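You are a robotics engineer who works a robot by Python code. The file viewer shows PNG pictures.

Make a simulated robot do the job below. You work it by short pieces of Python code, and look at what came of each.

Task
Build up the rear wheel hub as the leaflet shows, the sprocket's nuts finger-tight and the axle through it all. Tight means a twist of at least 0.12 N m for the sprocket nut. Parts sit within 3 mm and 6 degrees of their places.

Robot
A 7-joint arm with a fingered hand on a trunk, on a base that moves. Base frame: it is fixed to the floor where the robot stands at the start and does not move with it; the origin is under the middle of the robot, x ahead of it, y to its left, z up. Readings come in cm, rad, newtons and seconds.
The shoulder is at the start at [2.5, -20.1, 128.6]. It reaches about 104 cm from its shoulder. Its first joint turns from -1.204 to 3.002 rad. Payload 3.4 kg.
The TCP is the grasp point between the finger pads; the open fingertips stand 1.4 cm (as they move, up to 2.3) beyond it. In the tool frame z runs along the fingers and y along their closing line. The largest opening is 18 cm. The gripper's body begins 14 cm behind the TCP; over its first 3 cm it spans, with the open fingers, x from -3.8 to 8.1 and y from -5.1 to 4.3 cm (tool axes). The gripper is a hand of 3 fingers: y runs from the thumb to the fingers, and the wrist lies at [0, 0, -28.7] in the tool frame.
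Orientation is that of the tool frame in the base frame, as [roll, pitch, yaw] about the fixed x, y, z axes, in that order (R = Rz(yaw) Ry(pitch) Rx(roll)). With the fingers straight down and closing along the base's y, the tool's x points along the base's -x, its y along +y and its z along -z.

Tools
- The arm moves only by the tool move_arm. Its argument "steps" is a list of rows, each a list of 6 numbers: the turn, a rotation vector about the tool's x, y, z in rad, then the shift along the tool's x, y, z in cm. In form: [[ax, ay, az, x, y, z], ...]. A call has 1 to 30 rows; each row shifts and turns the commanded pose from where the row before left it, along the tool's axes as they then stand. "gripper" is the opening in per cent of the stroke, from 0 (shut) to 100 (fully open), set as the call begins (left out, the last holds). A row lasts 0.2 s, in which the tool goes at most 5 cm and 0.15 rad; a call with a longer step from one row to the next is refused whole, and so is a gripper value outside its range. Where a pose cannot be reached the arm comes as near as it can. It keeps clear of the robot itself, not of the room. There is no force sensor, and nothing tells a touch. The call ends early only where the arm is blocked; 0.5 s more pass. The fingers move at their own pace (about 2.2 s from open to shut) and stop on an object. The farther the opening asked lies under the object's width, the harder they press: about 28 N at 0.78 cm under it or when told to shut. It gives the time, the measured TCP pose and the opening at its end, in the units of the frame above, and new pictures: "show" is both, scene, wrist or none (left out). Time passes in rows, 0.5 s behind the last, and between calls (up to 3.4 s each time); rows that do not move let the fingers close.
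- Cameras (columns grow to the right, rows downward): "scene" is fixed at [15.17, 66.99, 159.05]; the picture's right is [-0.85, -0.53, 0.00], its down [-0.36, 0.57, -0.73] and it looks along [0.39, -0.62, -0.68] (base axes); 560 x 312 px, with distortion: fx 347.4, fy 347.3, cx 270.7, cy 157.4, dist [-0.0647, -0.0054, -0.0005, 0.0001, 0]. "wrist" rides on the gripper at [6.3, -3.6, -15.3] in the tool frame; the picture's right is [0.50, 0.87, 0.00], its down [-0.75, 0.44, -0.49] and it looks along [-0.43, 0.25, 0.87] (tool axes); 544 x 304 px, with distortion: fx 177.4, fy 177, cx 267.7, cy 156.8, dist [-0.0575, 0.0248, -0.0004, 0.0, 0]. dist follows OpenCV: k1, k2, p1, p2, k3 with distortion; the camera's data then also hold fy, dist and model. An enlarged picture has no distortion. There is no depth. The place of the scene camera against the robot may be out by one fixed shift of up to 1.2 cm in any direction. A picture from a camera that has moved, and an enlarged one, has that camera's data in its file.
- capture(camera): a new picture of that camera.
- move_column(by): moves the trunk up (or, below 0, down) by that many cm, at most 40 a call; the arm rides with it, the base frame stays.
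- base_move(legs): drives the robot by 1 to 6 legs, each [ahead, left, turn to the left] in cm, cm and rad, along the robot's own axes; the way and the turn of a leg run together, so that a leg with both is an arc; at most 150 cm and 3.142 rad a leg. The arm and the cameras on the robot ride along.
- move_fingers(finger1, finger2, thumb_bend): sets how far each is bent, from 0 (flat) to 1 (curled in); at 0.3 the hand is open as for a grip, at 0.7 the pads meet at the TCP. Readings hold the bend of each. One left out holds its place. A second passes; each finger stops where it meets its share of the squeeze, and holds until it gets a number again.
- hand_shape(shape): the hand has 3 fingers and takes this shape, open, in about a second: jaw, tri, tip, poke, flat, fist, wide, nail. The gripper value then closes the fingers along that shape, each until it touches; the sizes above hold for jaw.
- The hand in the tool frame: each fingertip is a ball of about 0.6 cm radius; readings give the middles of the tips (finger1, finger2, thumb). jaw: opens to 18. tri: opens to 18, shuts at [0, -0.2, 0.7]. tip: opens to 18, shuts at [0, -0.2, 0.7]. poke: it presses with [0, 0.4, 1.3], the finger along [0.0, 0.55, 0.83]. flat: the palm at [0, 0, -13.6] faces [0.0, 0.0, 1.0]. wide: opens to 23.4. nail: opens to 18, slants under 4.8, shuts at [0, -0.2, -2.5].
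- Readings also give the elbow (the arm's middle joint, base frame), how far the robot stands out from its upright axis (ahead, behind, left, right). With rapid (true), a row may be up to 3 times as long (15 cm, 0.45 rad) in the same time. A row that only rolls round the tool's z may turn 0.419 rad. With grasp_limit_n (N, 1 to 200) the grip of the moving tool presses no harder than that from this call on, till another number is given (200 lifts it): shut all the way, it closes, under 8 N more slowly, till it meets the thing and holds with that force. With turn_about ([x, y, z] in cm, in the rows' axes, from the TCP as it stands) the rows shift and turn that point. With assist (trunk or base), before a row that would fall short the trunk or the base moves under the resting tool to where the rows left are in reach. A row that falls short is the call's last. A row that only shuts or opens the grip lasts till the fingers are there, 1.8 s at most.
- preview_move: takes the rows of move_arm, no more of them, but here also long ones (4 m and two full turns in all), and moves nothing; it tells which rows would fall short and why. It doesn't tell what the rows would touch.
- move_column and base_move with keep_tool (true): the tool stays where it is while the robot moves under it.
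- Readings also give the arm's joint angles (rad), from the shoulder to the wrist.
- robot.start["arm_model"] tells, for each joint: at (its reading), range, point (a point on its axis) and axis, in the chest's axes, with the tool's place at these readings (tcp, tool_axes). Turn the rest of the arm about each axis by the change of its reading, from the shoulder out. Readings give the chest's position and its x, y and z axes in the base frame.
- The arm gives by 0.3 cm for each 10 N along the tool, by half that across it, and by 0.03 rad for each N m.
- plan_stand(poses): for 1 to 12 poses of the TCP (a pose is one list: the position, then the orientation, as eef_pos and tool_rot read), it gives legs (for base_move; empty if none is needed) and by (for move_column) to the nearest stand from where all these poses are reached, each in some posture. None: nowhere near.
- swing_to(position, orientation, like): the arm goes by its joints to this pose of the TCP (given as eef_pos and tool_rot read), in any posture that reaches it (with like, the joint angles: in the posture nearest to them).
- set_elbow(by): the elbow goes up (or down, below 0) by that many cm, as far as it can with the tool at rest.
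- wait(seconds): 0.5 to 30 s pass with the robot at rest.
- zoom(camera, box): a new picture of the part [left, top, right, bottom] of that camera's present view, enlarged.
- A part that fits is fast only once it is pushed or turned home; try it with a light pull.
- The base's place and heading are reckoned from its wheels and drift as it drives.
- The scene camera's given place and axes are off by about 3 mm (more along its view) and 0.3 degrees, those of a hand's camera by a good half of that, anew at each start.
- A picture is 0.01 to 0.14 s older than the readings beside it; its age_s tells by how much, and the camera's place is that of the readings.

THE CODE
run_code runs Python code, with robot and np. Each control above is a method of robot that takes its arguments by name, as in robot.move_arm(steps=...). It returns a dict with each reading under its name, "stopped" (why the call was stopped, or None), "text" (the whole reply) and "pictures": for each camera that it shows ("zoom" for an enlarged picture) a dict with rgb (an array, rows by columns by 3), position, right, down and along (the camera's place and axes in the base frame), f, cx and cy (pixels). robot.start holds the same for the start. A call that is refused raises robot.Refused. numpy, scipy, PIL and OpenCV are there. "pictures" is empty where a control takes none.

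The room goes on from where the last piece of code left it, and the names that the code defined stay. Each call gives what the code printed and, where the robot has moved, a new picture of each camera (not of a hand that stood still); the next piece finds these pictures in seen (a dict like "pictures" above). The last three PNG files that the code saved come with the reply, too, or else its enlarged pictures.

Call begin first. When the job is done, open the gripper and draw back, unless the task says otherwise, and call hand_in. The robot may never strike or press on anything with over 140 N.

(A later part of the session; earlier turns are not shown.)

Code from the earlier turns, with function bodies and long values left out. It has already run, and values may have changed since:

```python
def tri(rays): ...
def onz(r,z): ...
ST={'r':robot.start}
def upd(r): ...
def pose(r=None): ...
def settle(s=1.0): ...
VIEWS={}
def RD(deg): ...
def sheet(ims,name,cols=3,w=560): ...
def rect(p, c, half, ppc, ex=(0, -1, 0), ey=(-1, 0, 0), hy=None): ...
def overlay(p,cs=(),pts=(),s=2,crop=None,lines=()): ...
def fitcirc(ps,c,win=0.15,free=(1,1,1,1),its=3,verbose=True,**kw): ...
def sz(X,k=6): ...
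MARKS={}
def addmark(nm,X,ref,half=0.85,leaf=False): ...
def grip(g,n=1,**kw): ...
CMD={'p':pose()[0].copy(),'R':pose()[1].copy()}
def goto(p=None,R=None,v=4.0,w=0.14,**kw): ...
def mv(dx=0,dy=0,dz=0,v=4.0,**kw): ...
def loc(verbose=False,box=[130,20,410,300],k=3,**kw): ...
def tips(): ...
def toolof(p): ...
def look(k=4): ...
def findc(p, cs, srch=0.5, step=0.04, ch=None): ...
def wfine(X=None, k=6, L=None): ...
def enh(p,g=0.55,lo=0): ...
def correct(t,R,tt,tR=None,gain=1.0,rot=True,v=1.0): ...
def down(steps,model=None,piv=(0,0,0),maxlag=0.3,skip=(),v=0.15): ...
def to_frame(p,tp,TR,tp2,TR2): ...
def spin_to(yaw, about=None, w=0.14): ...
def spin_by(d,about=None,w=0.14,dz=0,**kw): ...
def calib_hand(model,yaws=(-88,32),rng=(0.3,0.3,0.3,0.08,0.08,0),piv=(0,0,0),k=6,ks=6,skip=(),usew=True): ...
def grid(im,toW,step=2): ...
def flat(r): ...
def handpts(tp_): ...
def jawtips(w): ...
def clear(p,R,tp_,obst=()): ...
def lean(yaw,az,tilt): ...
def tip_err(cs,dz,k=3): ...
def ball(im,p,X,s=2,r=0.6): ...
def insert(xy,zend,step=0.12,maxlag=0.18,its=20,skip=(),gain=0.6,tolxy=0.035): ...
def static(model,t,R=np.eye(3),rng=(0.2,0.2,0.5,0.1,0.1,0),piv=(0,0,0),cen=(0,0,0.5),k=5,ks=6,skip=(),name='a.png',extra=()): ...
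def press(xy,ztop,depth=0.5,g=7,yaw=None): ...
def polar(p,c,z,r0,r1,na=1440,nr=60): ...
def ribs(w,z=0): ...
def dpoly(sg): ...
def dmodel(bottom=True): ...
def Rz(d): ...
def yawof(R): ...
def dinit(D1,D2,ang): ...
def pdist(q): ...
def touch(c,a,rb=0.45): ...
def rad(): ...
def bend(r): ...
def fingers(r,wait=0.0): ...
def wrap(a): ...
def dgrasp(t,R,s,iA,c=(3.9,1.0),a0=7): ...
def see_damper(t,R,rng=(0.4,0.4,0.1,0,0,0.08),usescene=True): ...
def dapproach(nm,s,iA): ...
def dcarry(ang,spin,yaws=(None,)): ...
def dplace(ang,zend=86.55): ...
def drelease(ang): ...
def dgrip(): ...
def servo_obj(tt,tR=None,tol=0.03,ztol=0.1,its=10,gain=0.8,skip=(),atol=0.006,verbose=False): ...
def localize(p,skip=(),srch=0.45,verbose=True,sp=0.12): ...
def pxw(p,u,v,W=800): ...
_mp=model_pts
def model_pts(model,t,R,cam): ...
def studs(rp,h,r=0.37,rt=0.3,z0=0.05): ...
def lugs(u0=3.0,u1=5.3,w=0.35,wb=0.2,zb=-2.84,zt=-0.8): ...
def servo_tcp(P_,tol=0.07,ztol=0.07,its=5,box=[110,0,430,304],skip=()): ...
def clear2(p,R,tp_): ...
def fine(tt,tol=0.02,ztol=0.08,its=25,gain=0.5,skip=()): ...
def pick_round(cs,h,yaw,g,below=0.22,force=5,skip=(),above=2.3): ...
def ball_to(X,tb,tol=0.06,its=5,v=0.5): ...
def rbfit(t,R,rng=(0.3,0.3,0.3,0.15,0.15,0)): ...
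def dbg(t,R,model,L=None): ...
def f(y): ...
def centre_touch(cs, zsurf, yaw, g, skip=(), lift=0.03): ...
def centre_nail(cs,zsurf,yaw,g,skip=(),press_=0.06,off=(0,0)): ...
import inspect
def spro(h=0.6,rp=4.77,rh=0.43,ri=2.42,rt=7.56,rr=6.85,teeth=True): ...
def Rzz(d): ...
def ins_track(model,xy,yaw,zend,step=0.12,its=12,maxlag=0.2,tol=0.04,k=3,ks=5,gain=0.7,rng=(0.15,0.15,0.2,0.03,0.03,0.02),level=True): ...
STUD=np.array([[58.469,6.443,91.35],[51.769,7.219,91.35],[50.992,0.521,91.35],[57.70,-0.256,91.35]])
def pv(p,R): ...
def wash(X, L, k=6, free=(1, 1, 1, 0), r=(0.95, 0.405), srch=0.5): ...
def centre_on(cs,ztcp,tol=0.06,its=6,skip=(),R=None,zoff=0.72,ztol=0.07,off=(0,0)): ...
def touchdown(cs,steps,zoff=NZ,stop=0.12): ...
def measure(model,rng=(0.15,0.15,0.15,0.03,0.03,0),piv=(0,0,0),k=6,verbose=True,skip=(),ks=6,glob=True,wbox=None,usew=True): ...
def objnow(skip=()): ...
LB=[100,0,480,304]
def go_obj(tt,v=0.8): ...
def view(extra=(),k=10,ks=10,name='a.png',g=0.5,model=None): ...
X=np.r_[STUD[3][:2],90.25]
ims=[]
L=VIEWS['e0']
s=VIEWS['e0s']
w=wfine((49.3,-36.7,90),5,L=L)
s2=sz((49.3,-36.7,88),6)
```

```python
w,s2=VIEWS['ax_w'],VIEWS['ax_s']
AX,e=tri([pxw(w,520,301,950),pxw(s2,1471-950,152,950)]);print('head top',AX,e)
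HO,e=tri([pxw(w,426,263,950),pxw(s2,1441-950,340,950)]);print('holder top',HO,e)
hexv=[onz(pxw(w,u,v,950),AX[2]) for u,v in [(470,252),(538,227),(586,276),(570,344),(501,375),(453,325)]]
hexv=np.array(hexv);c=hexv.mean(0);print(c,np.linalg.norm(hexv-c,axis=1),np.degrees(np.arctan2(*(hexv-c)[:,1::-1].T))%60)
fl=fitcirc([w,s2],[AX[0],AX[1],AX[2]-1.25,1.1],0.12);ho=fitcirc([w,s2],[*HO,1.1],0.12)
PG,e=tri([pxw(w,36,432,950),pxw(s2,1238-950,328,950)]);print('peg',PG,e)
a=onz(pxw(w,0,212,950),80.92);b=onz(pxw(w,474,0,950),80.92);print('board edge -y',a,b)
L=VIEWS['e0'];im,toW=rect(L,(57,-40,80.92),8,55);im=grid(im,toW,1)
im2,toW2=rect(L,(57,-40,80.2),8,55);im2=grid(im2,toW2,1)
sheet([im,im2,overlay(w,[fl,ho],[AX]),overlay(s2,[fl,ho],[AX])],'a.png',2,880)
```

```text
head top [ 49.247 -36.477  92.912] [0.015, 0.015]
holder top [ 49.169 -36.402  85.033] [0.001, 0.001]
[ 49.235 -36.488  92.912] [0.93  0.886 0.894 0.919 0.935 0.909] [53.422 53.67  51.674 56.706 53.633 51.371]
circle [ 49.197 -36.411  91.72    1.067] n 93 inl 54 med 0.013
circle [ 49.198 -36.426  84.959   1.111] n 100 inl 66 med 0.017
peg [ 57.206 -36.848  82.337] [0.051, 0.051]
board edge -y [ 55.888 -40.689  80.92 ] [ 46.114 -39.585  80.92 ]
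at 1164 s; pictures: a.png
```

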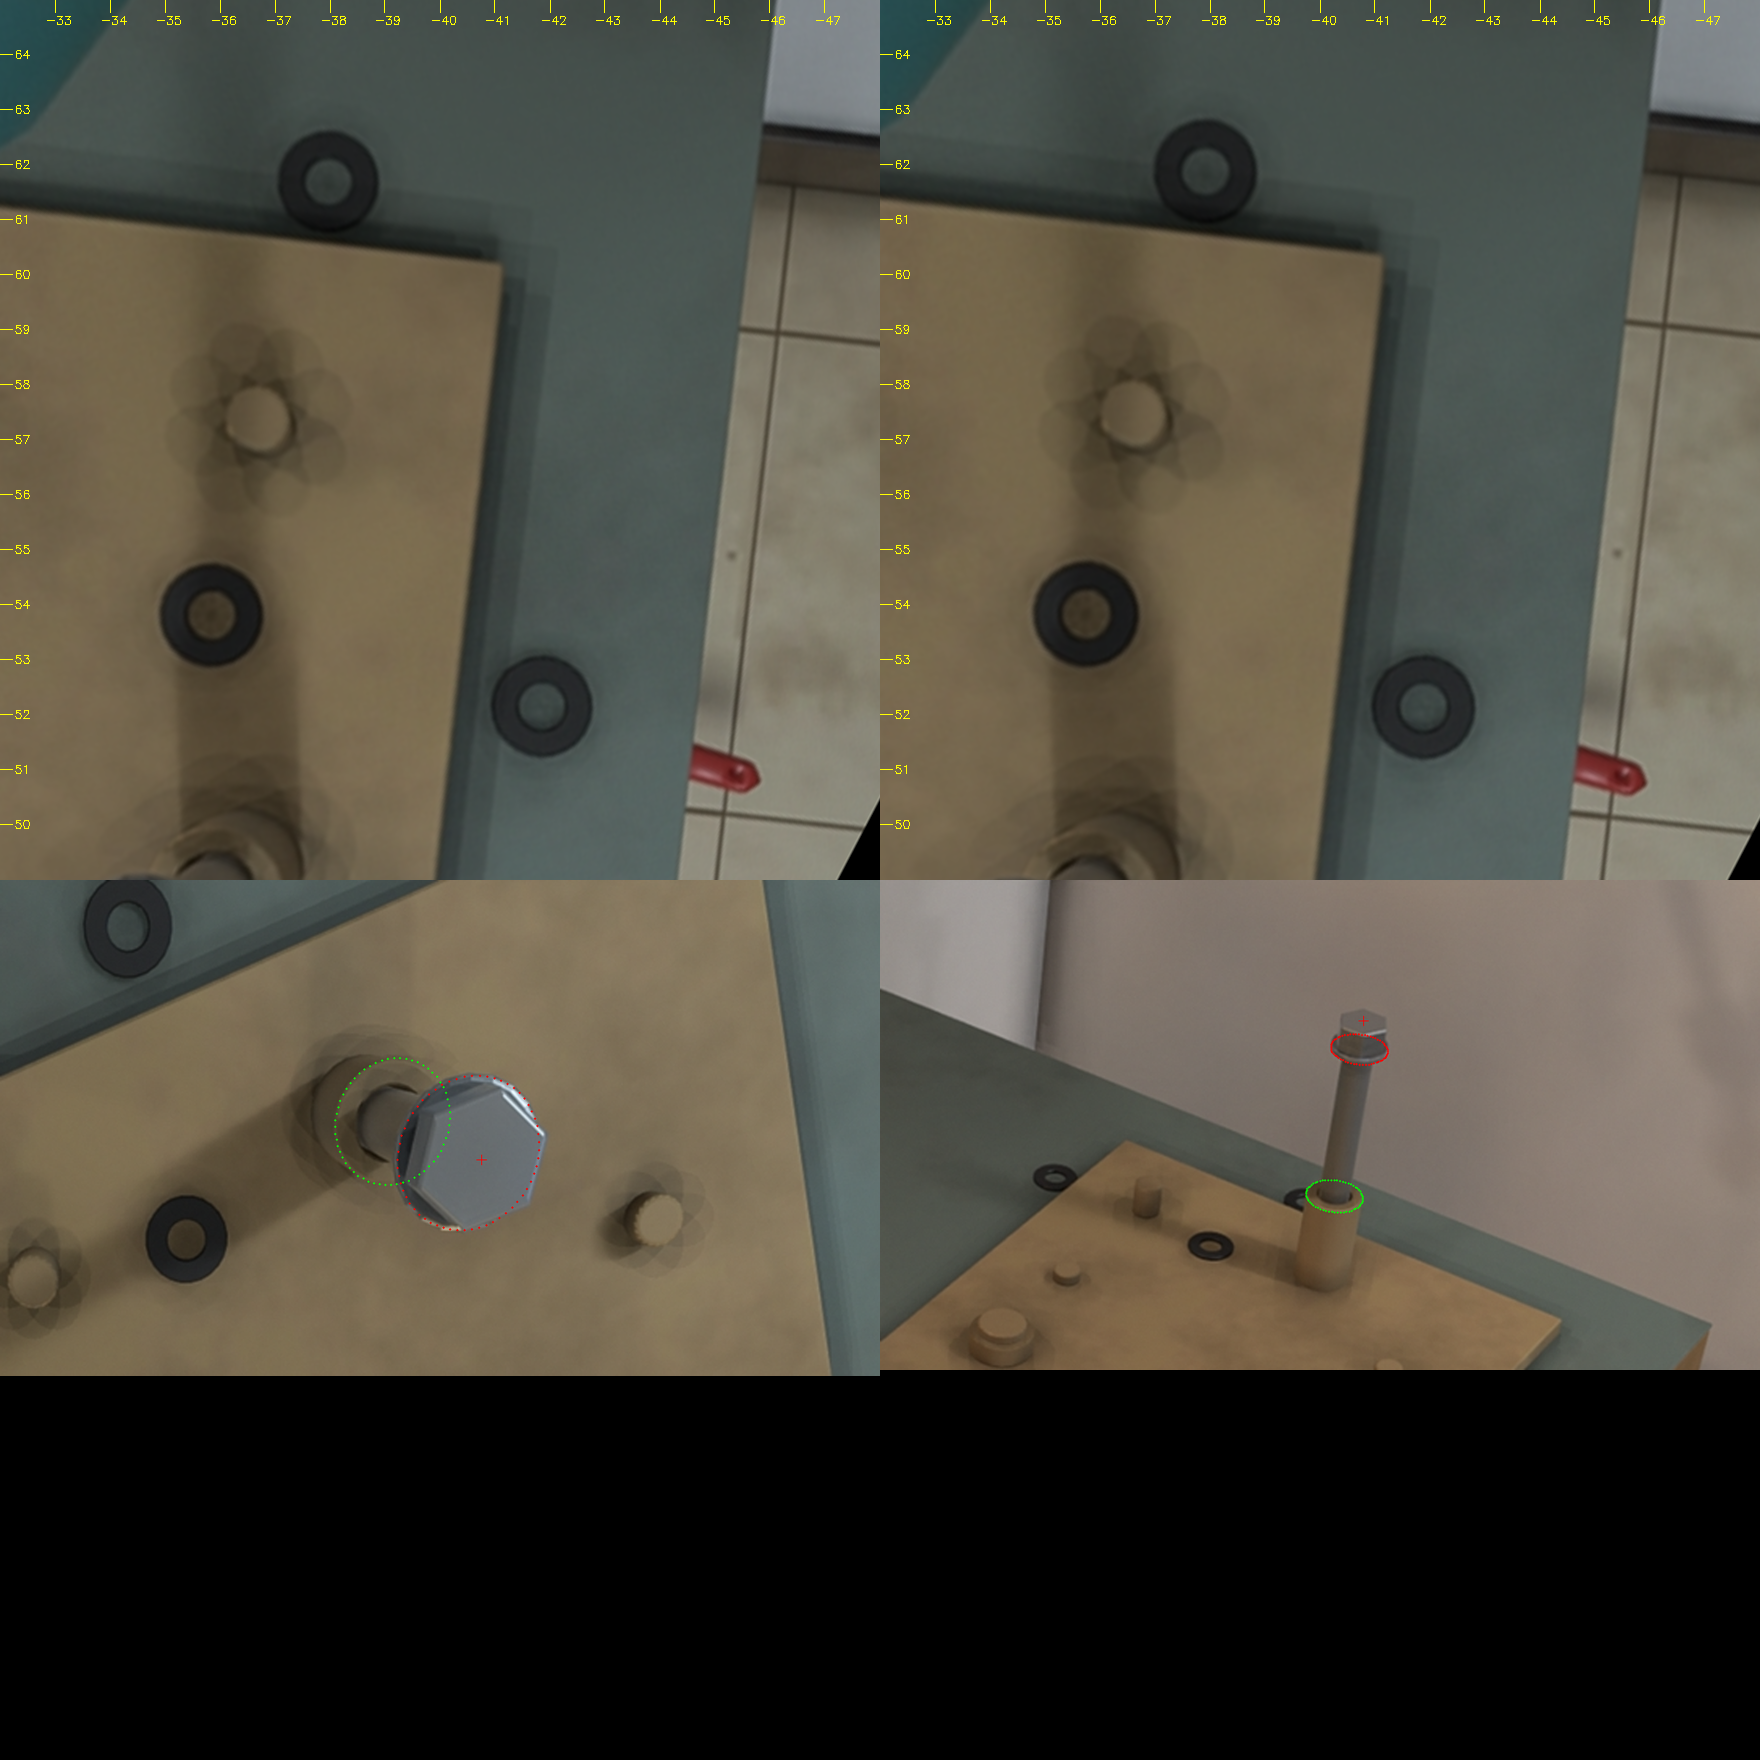

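```python
print({k:MARKS[k]['X'] for k in MARKS if k[0]!='L'})
OB={'axle':(49.23,-36.46,92.92,1.12),'peg':(57.2,-36.85,82.4,0.6)}
goto([64,-34,99],v=3)
upd(robot.hand_shape(shape='tri'));grip(2,grasp_limit_n=5);settle(2.0);print(tips(),rad())
wB=np.array([61.86,-37.92,80.29])
print(clear(np.r_[wB[:2],81.7],RD(-36.3),tips(),OB))
goto([*wB[:2],97],RD(-36.3),v=3);goto([*wB[:2],85],v=3);settle(0.8)
OLDM['wB']=MARKS.pop('wB')
LB=[40,0,500,304];L=loc(True,box=LB);print(toolof(L)[0]);w=wfine(wB,5,L=L)
sheet([overlay(enh(w),[(*wB,0.95),(*wB,0.405)]),enh(sz(wB,6))],'a.png',2,900)
```

```text
{'b1': array([63.164, 10.172, 81.886]), 'b2': array([46.34 , -3.482, 81.872]), 'b3': array([47.98 , 11.908, 81.871]), 'collar': array([43.877,  0.232, 81.942]), 'nut4': array([65.948,  2.103, 81.404]), 'nut3': array([64.1  , -7.869, 81.413]), 'nut1': array([ 67.972, -22.618,  81.4  ]), 'nut2': array([ 55.963, -19.325,  82.193]), 'wB': array([ 61.847, -37.923,  80.306]), 'wC': array([ 53.811, -35.875,  81.105]), 'wD': array([ 52.17, -42.38,  80.29]), 'peg0': array([ 58.028, -25.301,  82.25 ]), 'peg1': array([ 57.819, -30.781,  81.45 ]), 'peg2': array([ 58.659, -19.481,  81.333]), 'peg3': array([ 59.35 , -13.027,  81.342])}
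[[ 0.73  0.53  0.82]
 [-0.71  0.38  0.62]
 [-0.08 -0.89  0.65]] [0.9  0.8  0.89]
{'wall': 16.53, 'leaf': 35.78, 'table': 0.14, 'axle': 4.11, 'peg': 2.73}
loc n=4 (nut1,nut2,wC,wD) med 0.22 px d [0.015 0.241 0.1  ] [ 0.348 -0.555 -0.784]
[ 61.659 -38.104  85.189]
at 1178 s; pictures: scene, wrist, a.png
```

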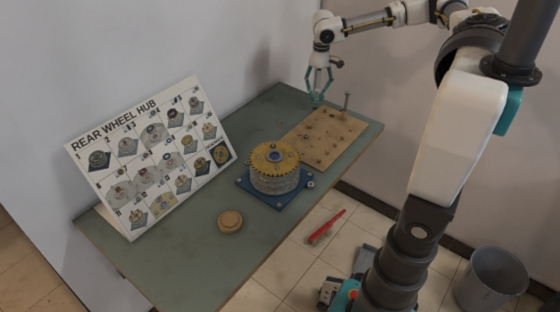

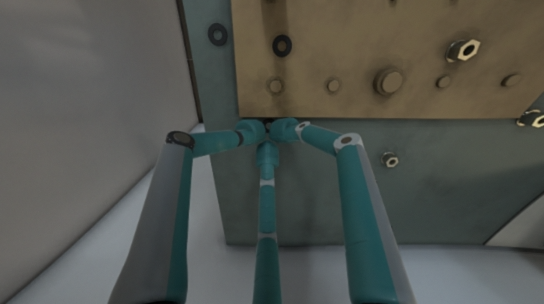

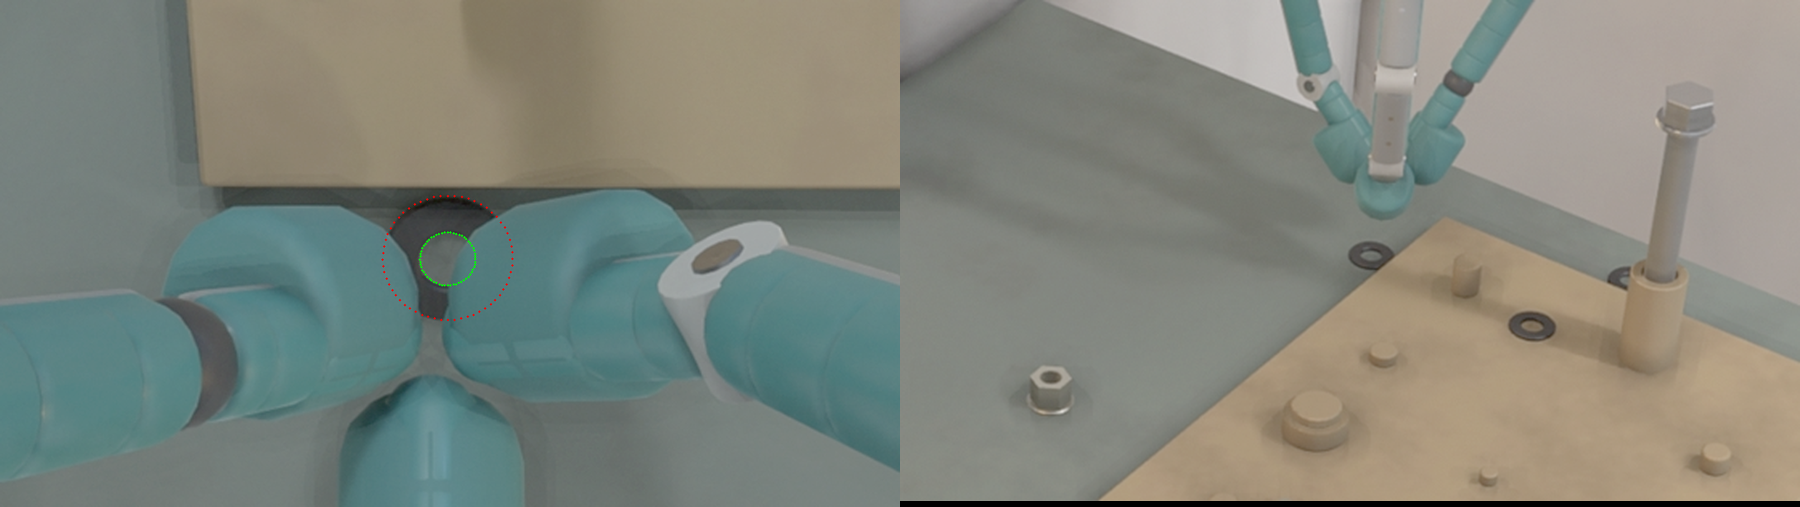

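```python
addmark('bc1',[60.2,-41.15,80.92],VIEWS['e0'])
addmark('pg4',[57.206,-36.848,82.34],L,half=0.8);addmark('pg5',[57.83,-30.8,81.45],L,half=0.8);addmark('pg6',[58.03,-25.3,82.25],L,half=1.2)
grip(0,grasp_limit_n=3);settle(1.0);print(tips())
def servo_tcp(P_,tol=0.07,ztol=0.07,its=5,box=None,skip=()):
    for i in range(its):
        settle(0.6);L=loc(box=box or LB,skip=skip);tp,TR=toolof(L);e=np.array(P_)-tp
        if (np.hypot(*e[:2])<tol and abs(e[2])<ztol) or i==its-1: break
        mv(*(0.85*e),v=0.8)
    print('  servo_tcp',i,'err',e,'n',L.get('nloc'),'zaxis',TR[:,2]);return L
def probe(steps,stop=0.12):
    L=loc(box=LB);e0=toolof(L)[0][2]-CMD['p'][2]
    for dz in steps:
        mv(dz=-dz,v=0.2);settle(0.5);L=loc(box=LB);tp,TR=toolof(L);lag=tp[2]-CMD['p'][2]-e0
        print('  probe',tp,'lag %.2f'%lag,'read %.2f'%pose()[0][2],'tipz',tips()[:,2],'n',L['nloc'])
        if lag>stop: break
    return L
mv(0.35,0.18,-2.2,v=1.0);servo_tcp([wB[0]+0.12,wB[1],82.9],0.08,0.1);mv(dz=-0.9,v=0.5);L=servo_tcp([wB[0]+0.12,wB[1],82.0],0.07,0.08)
L=probe([0.2,0.12,0.1,0.1,0.1],0.16)
sheet([enh(look(5)),enh(sz(wB,8))],'a.png',2,900)
```

```text
[[ 0.46  0.24  0.76]
 [-0.46  0.31  0.86]
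 [ 0.   -0.4   0.83]]
  servo_tcp 1 err [-0.053  0.02   0.051] n 7 zaxis [-0.001 -0.003 -1.   ]
  servo_tcp 2 err [-0.034 -0.047 -0.067] n 7 zaxis [-0.001 -0.006 -1.   ]
  probe [ 61.919 -37.92   81.893] lag 0.03 read 81.77 tipz [0.79 0.86 0.83] n 6
  probe [ 61.944 -37.909  81.876] lag 0.13 read 81.75 tipz [0.79 0.86 0.83] n 6
  probe [ 61.943 -37.862  81.861] lag 0.22 read 81.77 tipz [0.79 0.86 0.83] n 6
at 1190 s; pictures: scene, wrist, a.png
```

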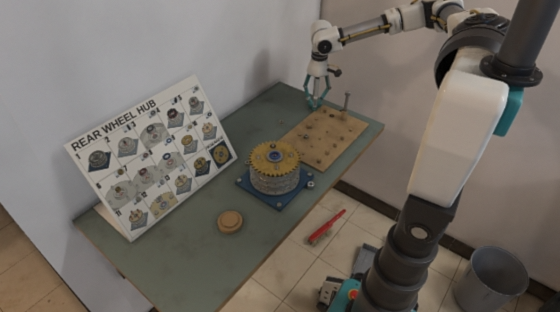

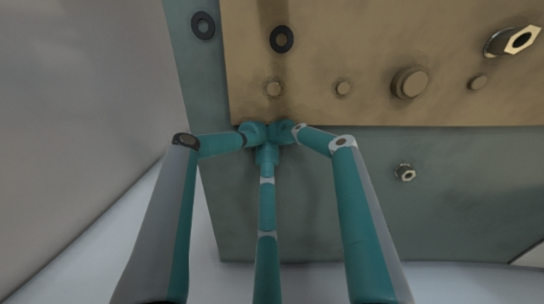

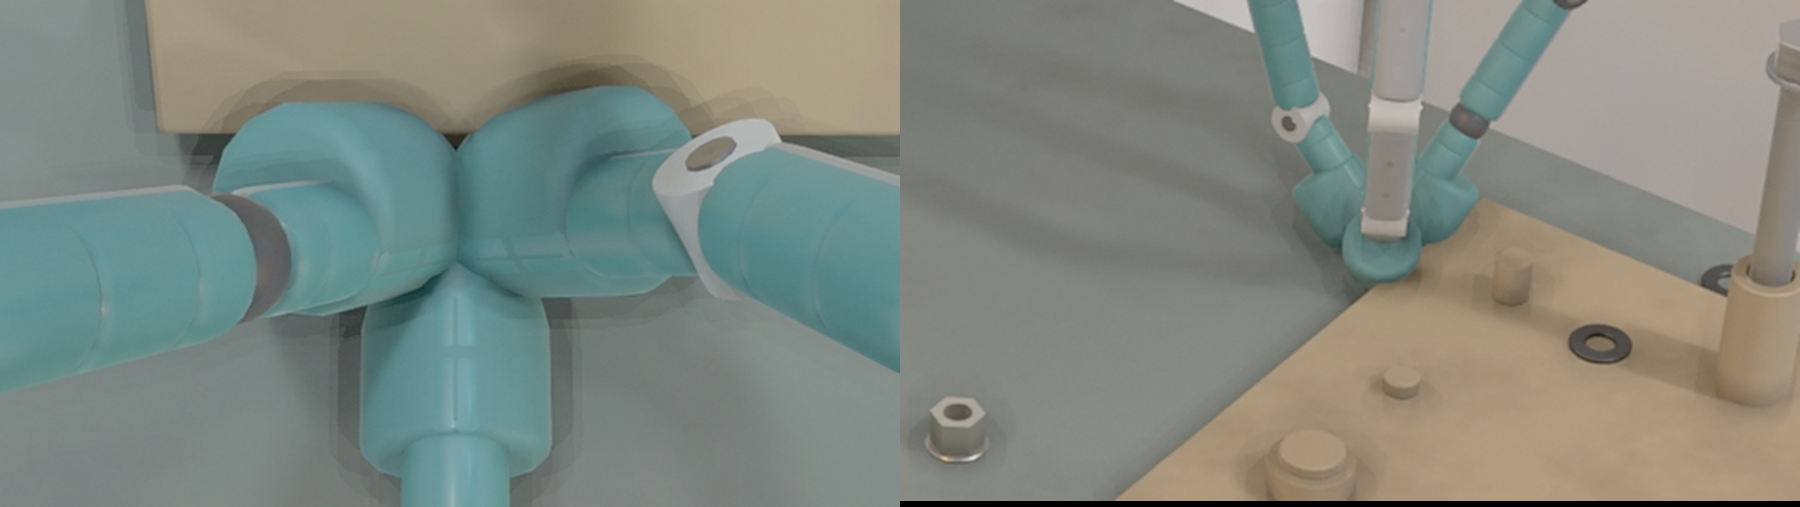

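```python
mv(1.5,-0.1,0,v=0.3);settle(0.5);L=loc(box=LB);print(toolof(L)[0]);i1=enh(sz(wB+[1,0,0],8))
mv(2.7,-0.2,0,v=0.4);settle(0.5);L=loc(box=LB);print(toolof(L)[0])
mv(dz=3,v=0.8);grip(20);settle(1.0);L=loc(box=LB);X=np.r_[toolof(L)[0][:2],80.29]
sheet([i1,enh(sz(X,8)),enh(wfine(X,4,L=L))],'a.png',2,900)
```

```text
[ 63.419 -37.985  81.839]
[ 66.131 -38.249  81.822]
at 1198 s; pictures: scene, wrist, a.png
```

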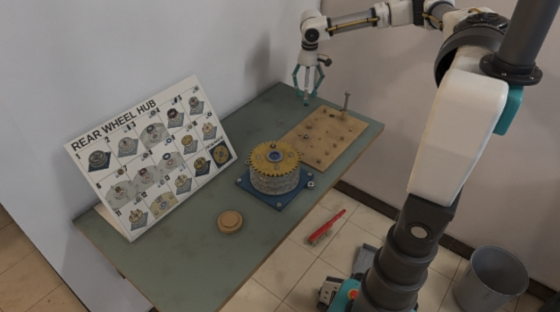

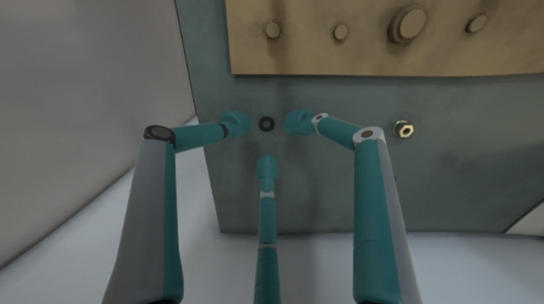

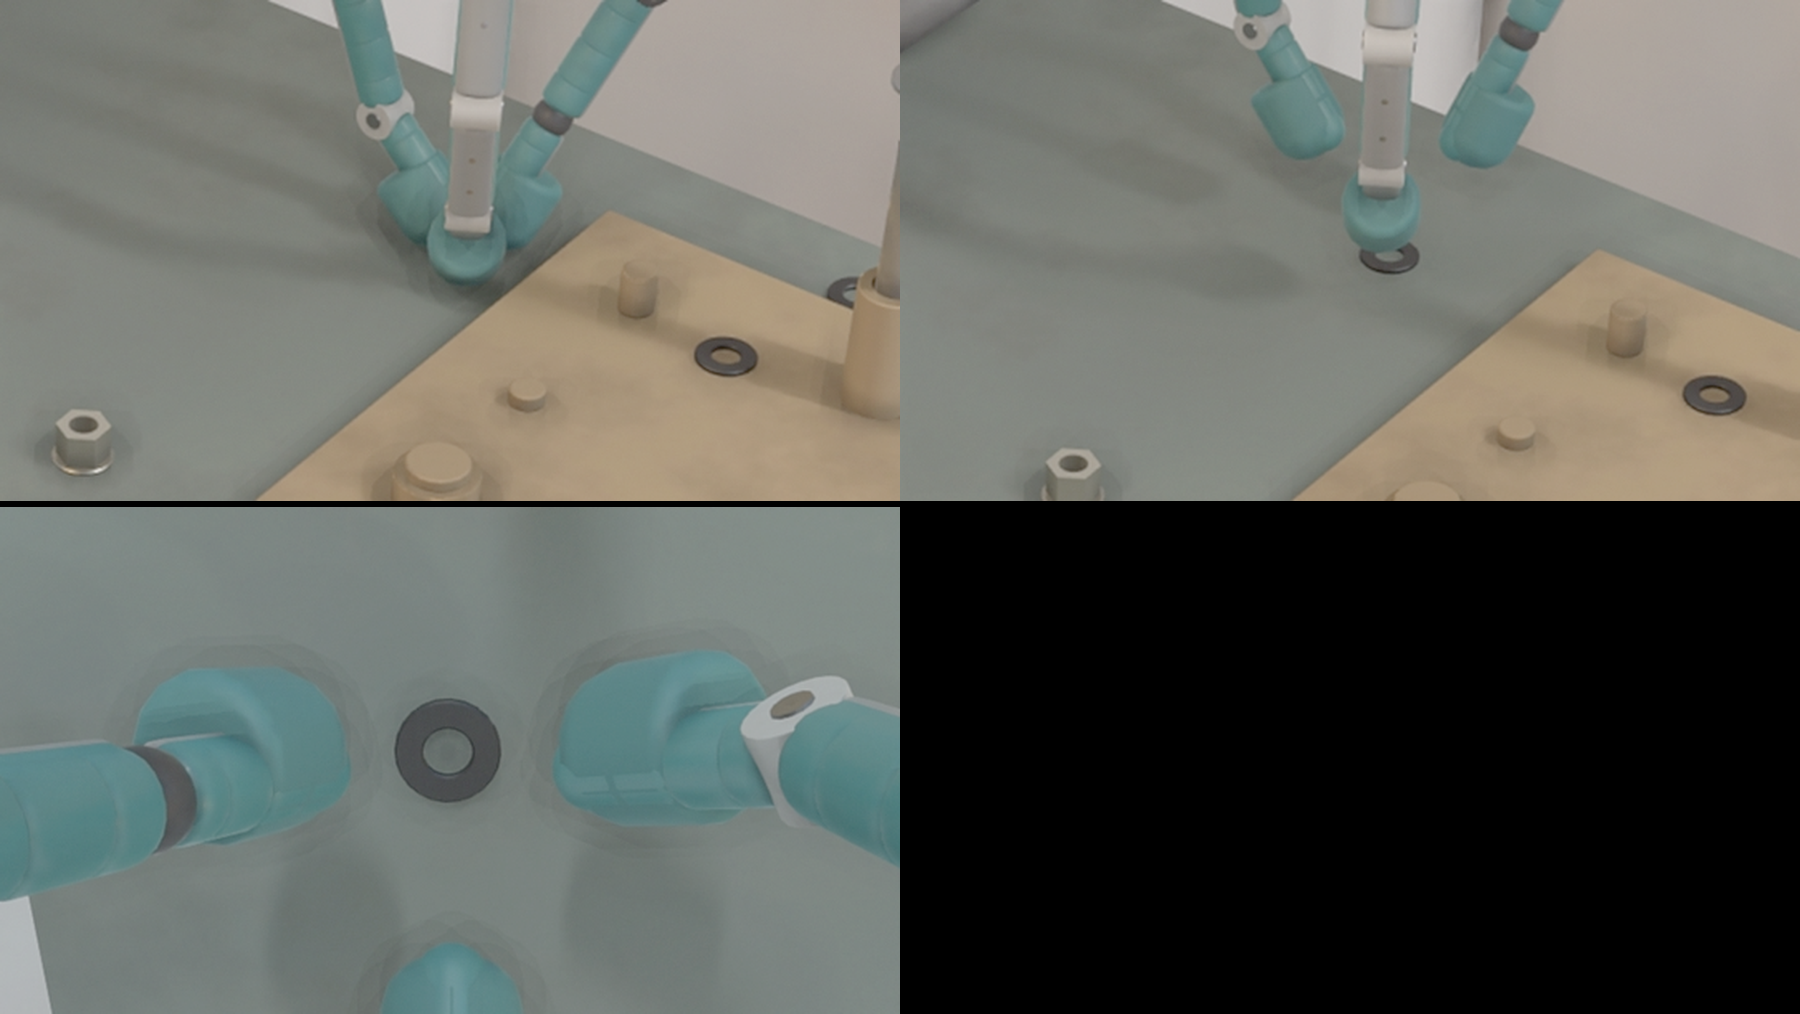

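```python
w=wfine(X,5,L=L);d,s_=findc(w,[(*X,0.95),(*X,0.405)],0.5);wB=X+[*d,0];print('wB',wB)
mv(dz=12,v=3);grip(0,grasp_limit_n=3);settle(1.5)
wD=np.array([52.15,-41.9,80.29])
for p_ in ([52.15,-41.9],[52.1,-42.5],[55,-42.8],[58,-43.1],[62,-43.4]): print(clear(np.r_[p_,81.8],RD(40),tips(),OB))
pv(np.r_[wD[:2],81.8],RD(40))
goto([*wD[:2],97.5],RD(40),v=3);OLDM['wD']=MARKS.pop('wD');goto([*wD[:2],86],v=2);settle(0.8)
L=loc(True,box=LB);print(toolof(L)[0]);w=wfine(wD,5,L=L)
sheet([overlay(enh(w),[(*wD,0.95),(*wD,0.405)]),enh(sz(wD+[0,0,7],4))],'a.png',2,900)
```

```text
wB [ 65.93 -38.32  80.29]
{'wall': 25.75, 'leaf': 41.42, 'table': 0.28, 'axle': 1.83, 'peg': 4.01}
{'wall': 25.73, 'leaf': 41.99, 'table': 0.28, 'axle': 2.2, 'peg': 4.34}
{'wall': 22.81, 'leaf': 41.19, 'table': 0.28, 'axle': 3.71, 'peg': 2.96}
{'wall': 19.8, 'leaf': 40.5, 'table': 0.28, 'axle': 5.82, 'peg': 3.34}
{'wall': 15.79, 'leaf': 39.72, 'table': 0.28, 'axle': 8.8, 'peg': 6.0}
every row is in reach
fingertips at the last pose, as now bent (base frame): [[51.5, -42.5, 81.3], [52.3, -41.8, 81.3], [52.5, -42.7, 81.3]]
loc n=3 (nut1,nut2,pg5) med 0.26 px d [-0.078  0.145  0.09 ] [ 0.169 -0.338 -0.012]
[ 52.092 -41.986  86.196]
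at 1208 s; pictures: scene, wrist, a.png
```

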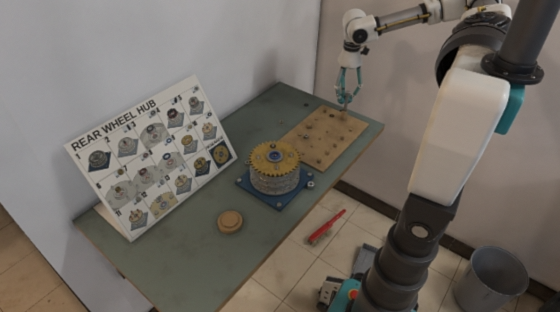

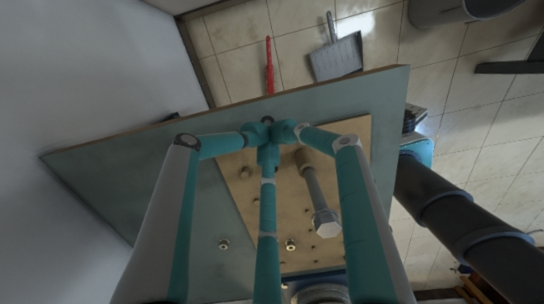

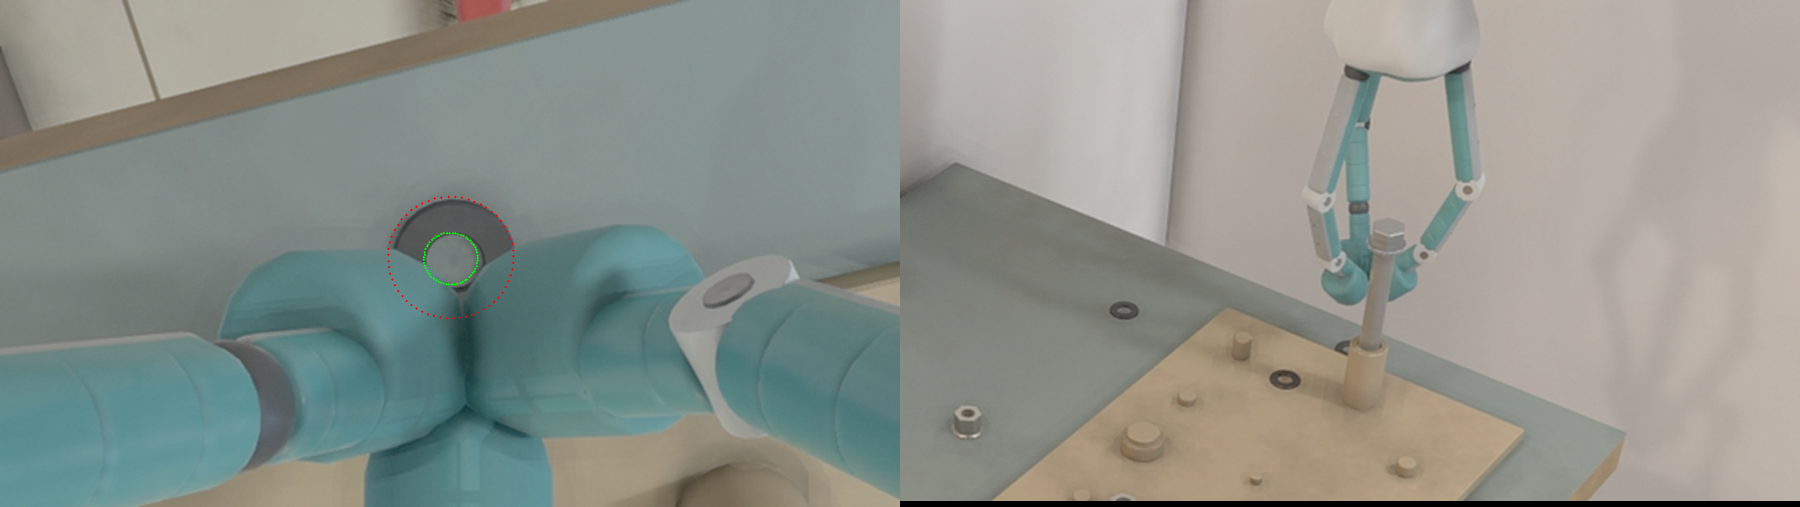

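```python
mv(0.05,0.0,-3.2,v=1.0);servo_tcp([wD[0],wD[1]-0.1,82.9],0.1,0.12,3);mv(dz=-0.85,v=0.5);L=servo_tcp([wD[0],wD[1]-0.1,82.05],0.08,0.1,4)
L=probe([0.2,0.12,0.1,0.1,0.1],0.16)
mv(-0.05,-0.45,0,v=0.3);mv(3,-0.33,0,v=0.4);settle(0.5);L=loc(True,box=LB);print(toolof(L)[0],pose()[0],CMD['p'])
sheet([enh(look(3)),enh(sz(wD+[3,0,0],8))],'a.png',2,900)
```

```text
servo_tcp 2 err [ 0.015 -0.189 -0.144] n 4 zaxis [-0.002 -0.006 -1.   ]
  servo_tcp 2 err [-0.04  -0.024 -0.013] n 3 zaxis [-0.001 -0.005 -1.   ]
  probe [ 52.093 -42.045  82.016] lag 0.15 read 81.64 tipz [0.78 0.72 0.67] n 3
  probe [ 52.163 -41.963  81.849] lag 0.11 read 81.66 tipz [0.78 0.72 0.67] n 3
  probe [ 52.209 -41.98   81.829] lag 0.19 read 81.65 tipz [0.78 0.72 0.67] n 3
loc n=6 (nut1,nut2,wC,bc1,pg5,pg6) med 0.09 px d [-0.077  0.073  0.102] [ 0.673 -0.069 -0.599]
[ 55.154 -42.759  81.809] [ 55.41 -42.96  81.59] [ 55.207 -42.518  81.494]
at 1222 s; pictures: scene, wrist, a.png
```

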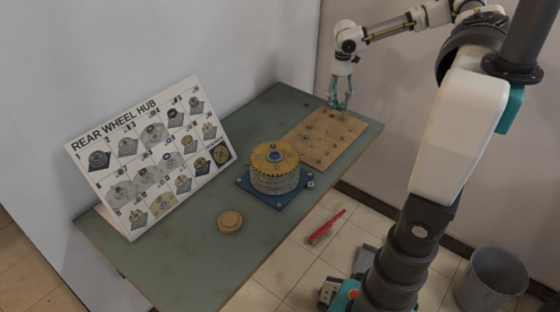

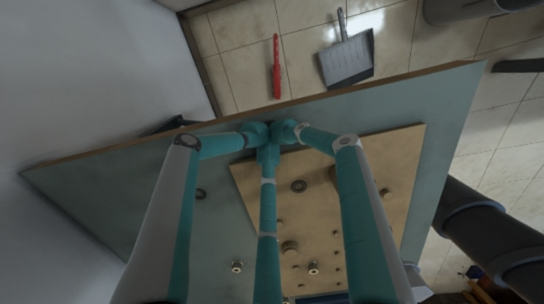

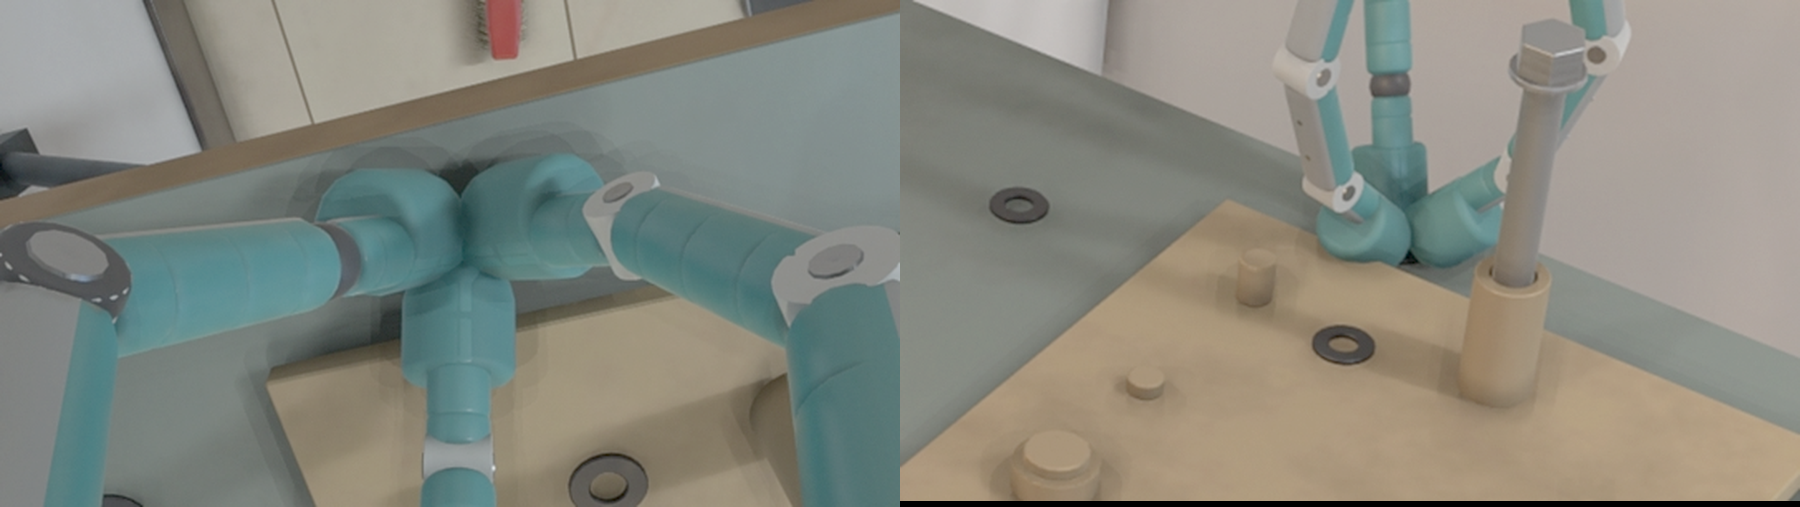

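```python
mv(4,-0.42,0,v=0.5);settle(0.5);L=loc(True,box=LB);print(toolof(L)[0]);i1=enh(sz(np.r_[toolof(L)[0][:2],80.3],8))
mv(3,-0.2,0,v=0.5);mv(2.2,0.9,0,v=0.5);settle(0.5);L=loc(True,box=LB);print(toolof(L)[0])
mv(dz=3,v=0.8);grip(20);settle(1.0);L=loc(box=LB);X=np.r_[toolof(L)[0][:2],80.29]
w=wfine(X,4,L=L);d,s_=findc(w,[(*X,0.95),(*X,0.405)],0.8);wD=X+[*d,0];print('wD',wD,s_)
sheet([i1,enh(sz(X,8)),overlay(enh(w),[(*wD,0.95)])],'a.png',2,900)
```

```text
loc n=3 (nut2,pg5,pg6) med 0.06 px d [-0.28   0.222  0.154] [-0.026  0.     0.059]
[ 59.139 -43.249  81.724]
loc n=4 (b2,nut3,nut1,wC) med 0.17 px d [-0.098  0.274 -0.017] [-0.091 -0.519  0.045]
[ 64.385 -42.385  81.673]
wD [ 64.844 -42.666  80.29 ] 1.1963863640394221
at 1232 s; pictures: scene, wrist, a.png
```

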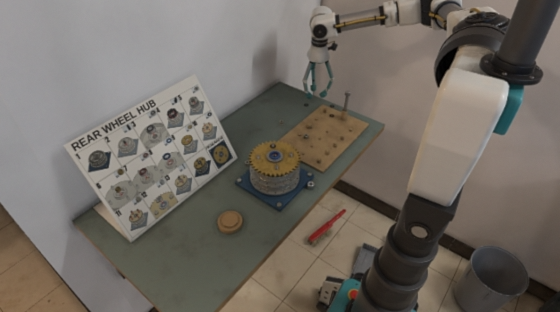

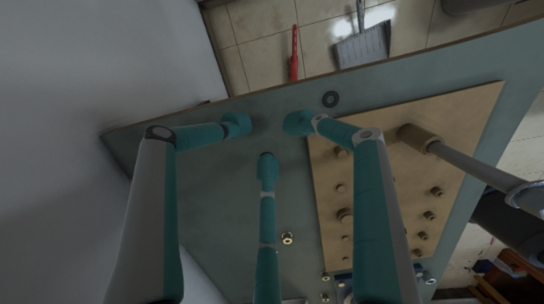

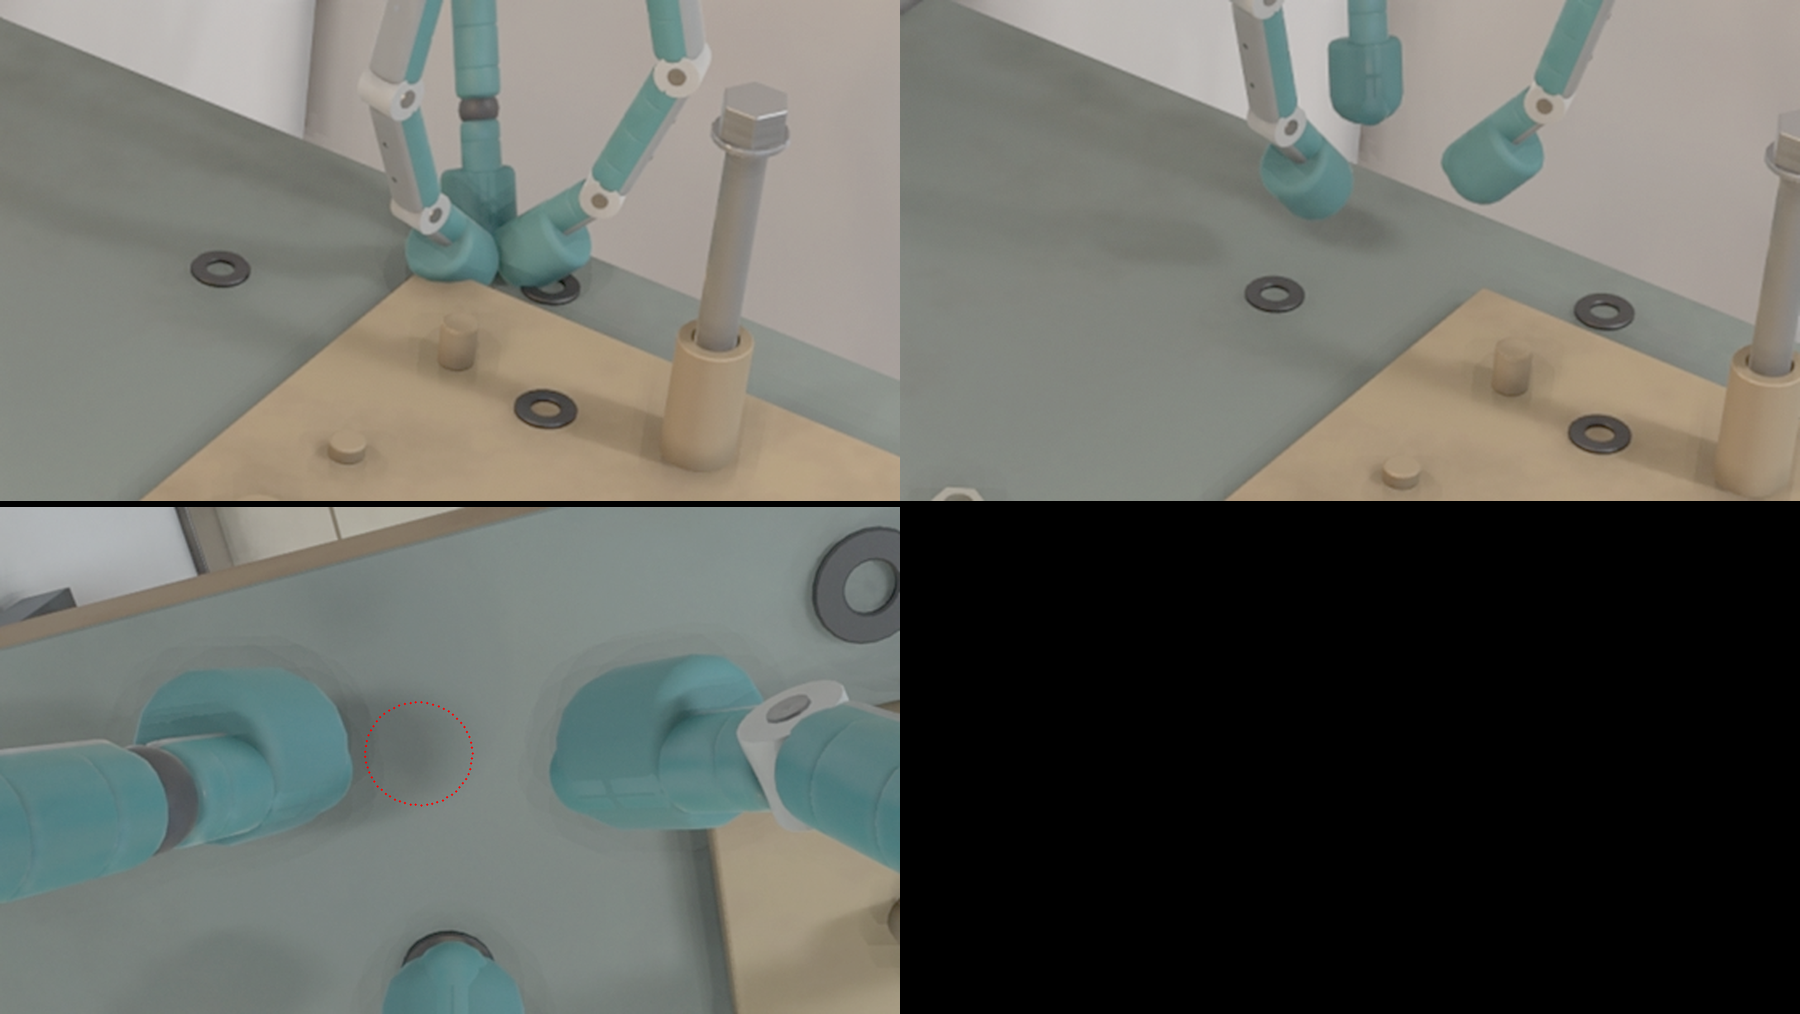

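```python
s=sz((57,-42.7,80.3),8);X=np.array([57.0,-42.7,80.29]);d,s_=findc(s,[(*X,0.95),(*X,0.405)],1.2);X=X+[*d,0];print(X,s_)
w=wfine(X,5,L=L);d,s_=findc(w,[(*X,0.95),(*X,0.405)],0.5);wD=X+[*d,0];print(wD,s_)
grip(0,grasp_limit_n=3);goto([wD[0]+0.05,wD[1]+0.2,84.5],v=1.5);settle(0.6);L=loc(True,box=LB);w=wfine(wD,5,L=L)
sheet([overlay(enh(w),[(*wD,0.95),(*wD,0.405)]),overlay(enh(s),[(*wD,0.95)])],'a.png',2,900);print(toolof(L)[0],tips())
```

```text
[ 56.79  -42.875  80.29 ] 2.271857022093569
[ 56.805 -42.815  80.29 ] 2.8398447466032493
loc n=6 (nut3,nut1,nut2,wC,pg5,pg6) med 0.13 px d [-0.194  0.266  0.106] [ 0.414  0.115 -0.454]
[ 56.899 -42.879  84.669] [[ 0.64  0.41  0.6 ]
 [-0.49  0.37  0.75]
 [-0.05 -0.48  0.77]]
at 1236 s; pictures: scene, wrist, a.png
```

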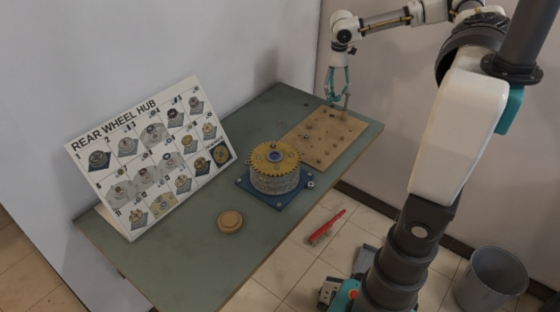

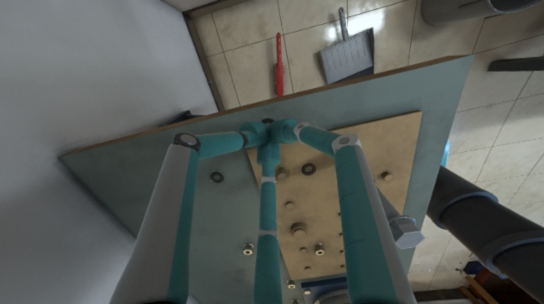

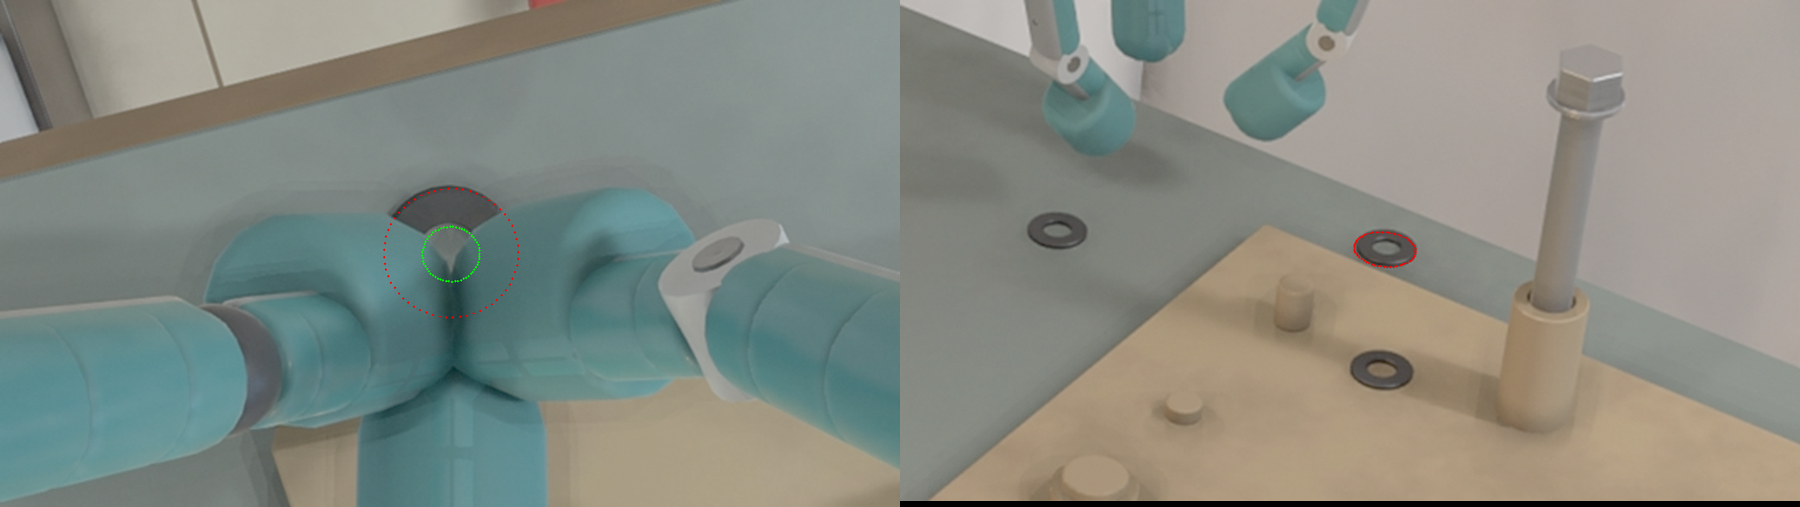

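```python
mv(-0.1,0.05,-2.55,v=0.8);L=servo_tcp([wD[0]-0.05,wD[1]-0.03,82.05],0.08,0.1,4)
L=probe([0.2,0.12,0.1,0.1,0.1,0.1],0.28)
ims=[]
for dx,dy in [(2,-0.25),(2,-0.22),(2,0.0),(1.5,0.7)]:
    mv(dx,dy,0,v=0.35);settle(0.5);L=loc(box=LB);tp=toolof(L)[0];print(tp,L['nloc'],pose()[0],CMD['p'],tips()[:,2]);ims.append(enh(sz(np.r_[tp[:2],80.3],10)))
sheet(ims,'a.png',2,800)
```

```text
servo_tcp 1 err [-0.007 -0.07  -0.057] n 6 zaxis [-0.005 -0.003 -1.   ]
  probe [ 56.726 -42.872  81.968] lag 0.06 read 81.80 tipz [0.6  0.75 0.77] n 6
  probe [ 56.743 -42.816  81.907] lag 0.12 read 81.79 tipz [0.6  0.74 0.77] n 6
  probe [ 56.786 -42.816  81.886] lag 0.20 read 81.77 tipz [0.6  0.82 0.77] n 6
  probe [ 56.759 -42.766  81.838] lag 0.25 read 81.75 tipz [0.68 0.79 0.77] n 6
  probe [ 56.786 -42.776  81.823] lag 0.34 read 81.67 tipz [0.68 0.79 0.77] n 6
[ 58.685 -43.219  81.809] 4 [ 58.88 -43.39  81.64] [ 58.793 -42.897  81.327] [0.73 0.86 0.79]
[ 60.579 -43.308  81.694] 2 [ 60.78 -43.55  81.36] [ 60.793 -43.117  81.327] [0.69 0.86 0.79]
[ 62.78  -43.423  81.706] 3 [ 62.93 -43.53  81.5 ] [ 62.793 -43.117  81.327] [0.64 0.86 0.79]
[ 64.193 -42.588  81.634] 4 [ 64.49 -42.85  81.49] [ 64.293 -42.417  81.327] [0.78 0.86 0.79]
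at 1252 s; pictures: scene, wrist, a.png
```

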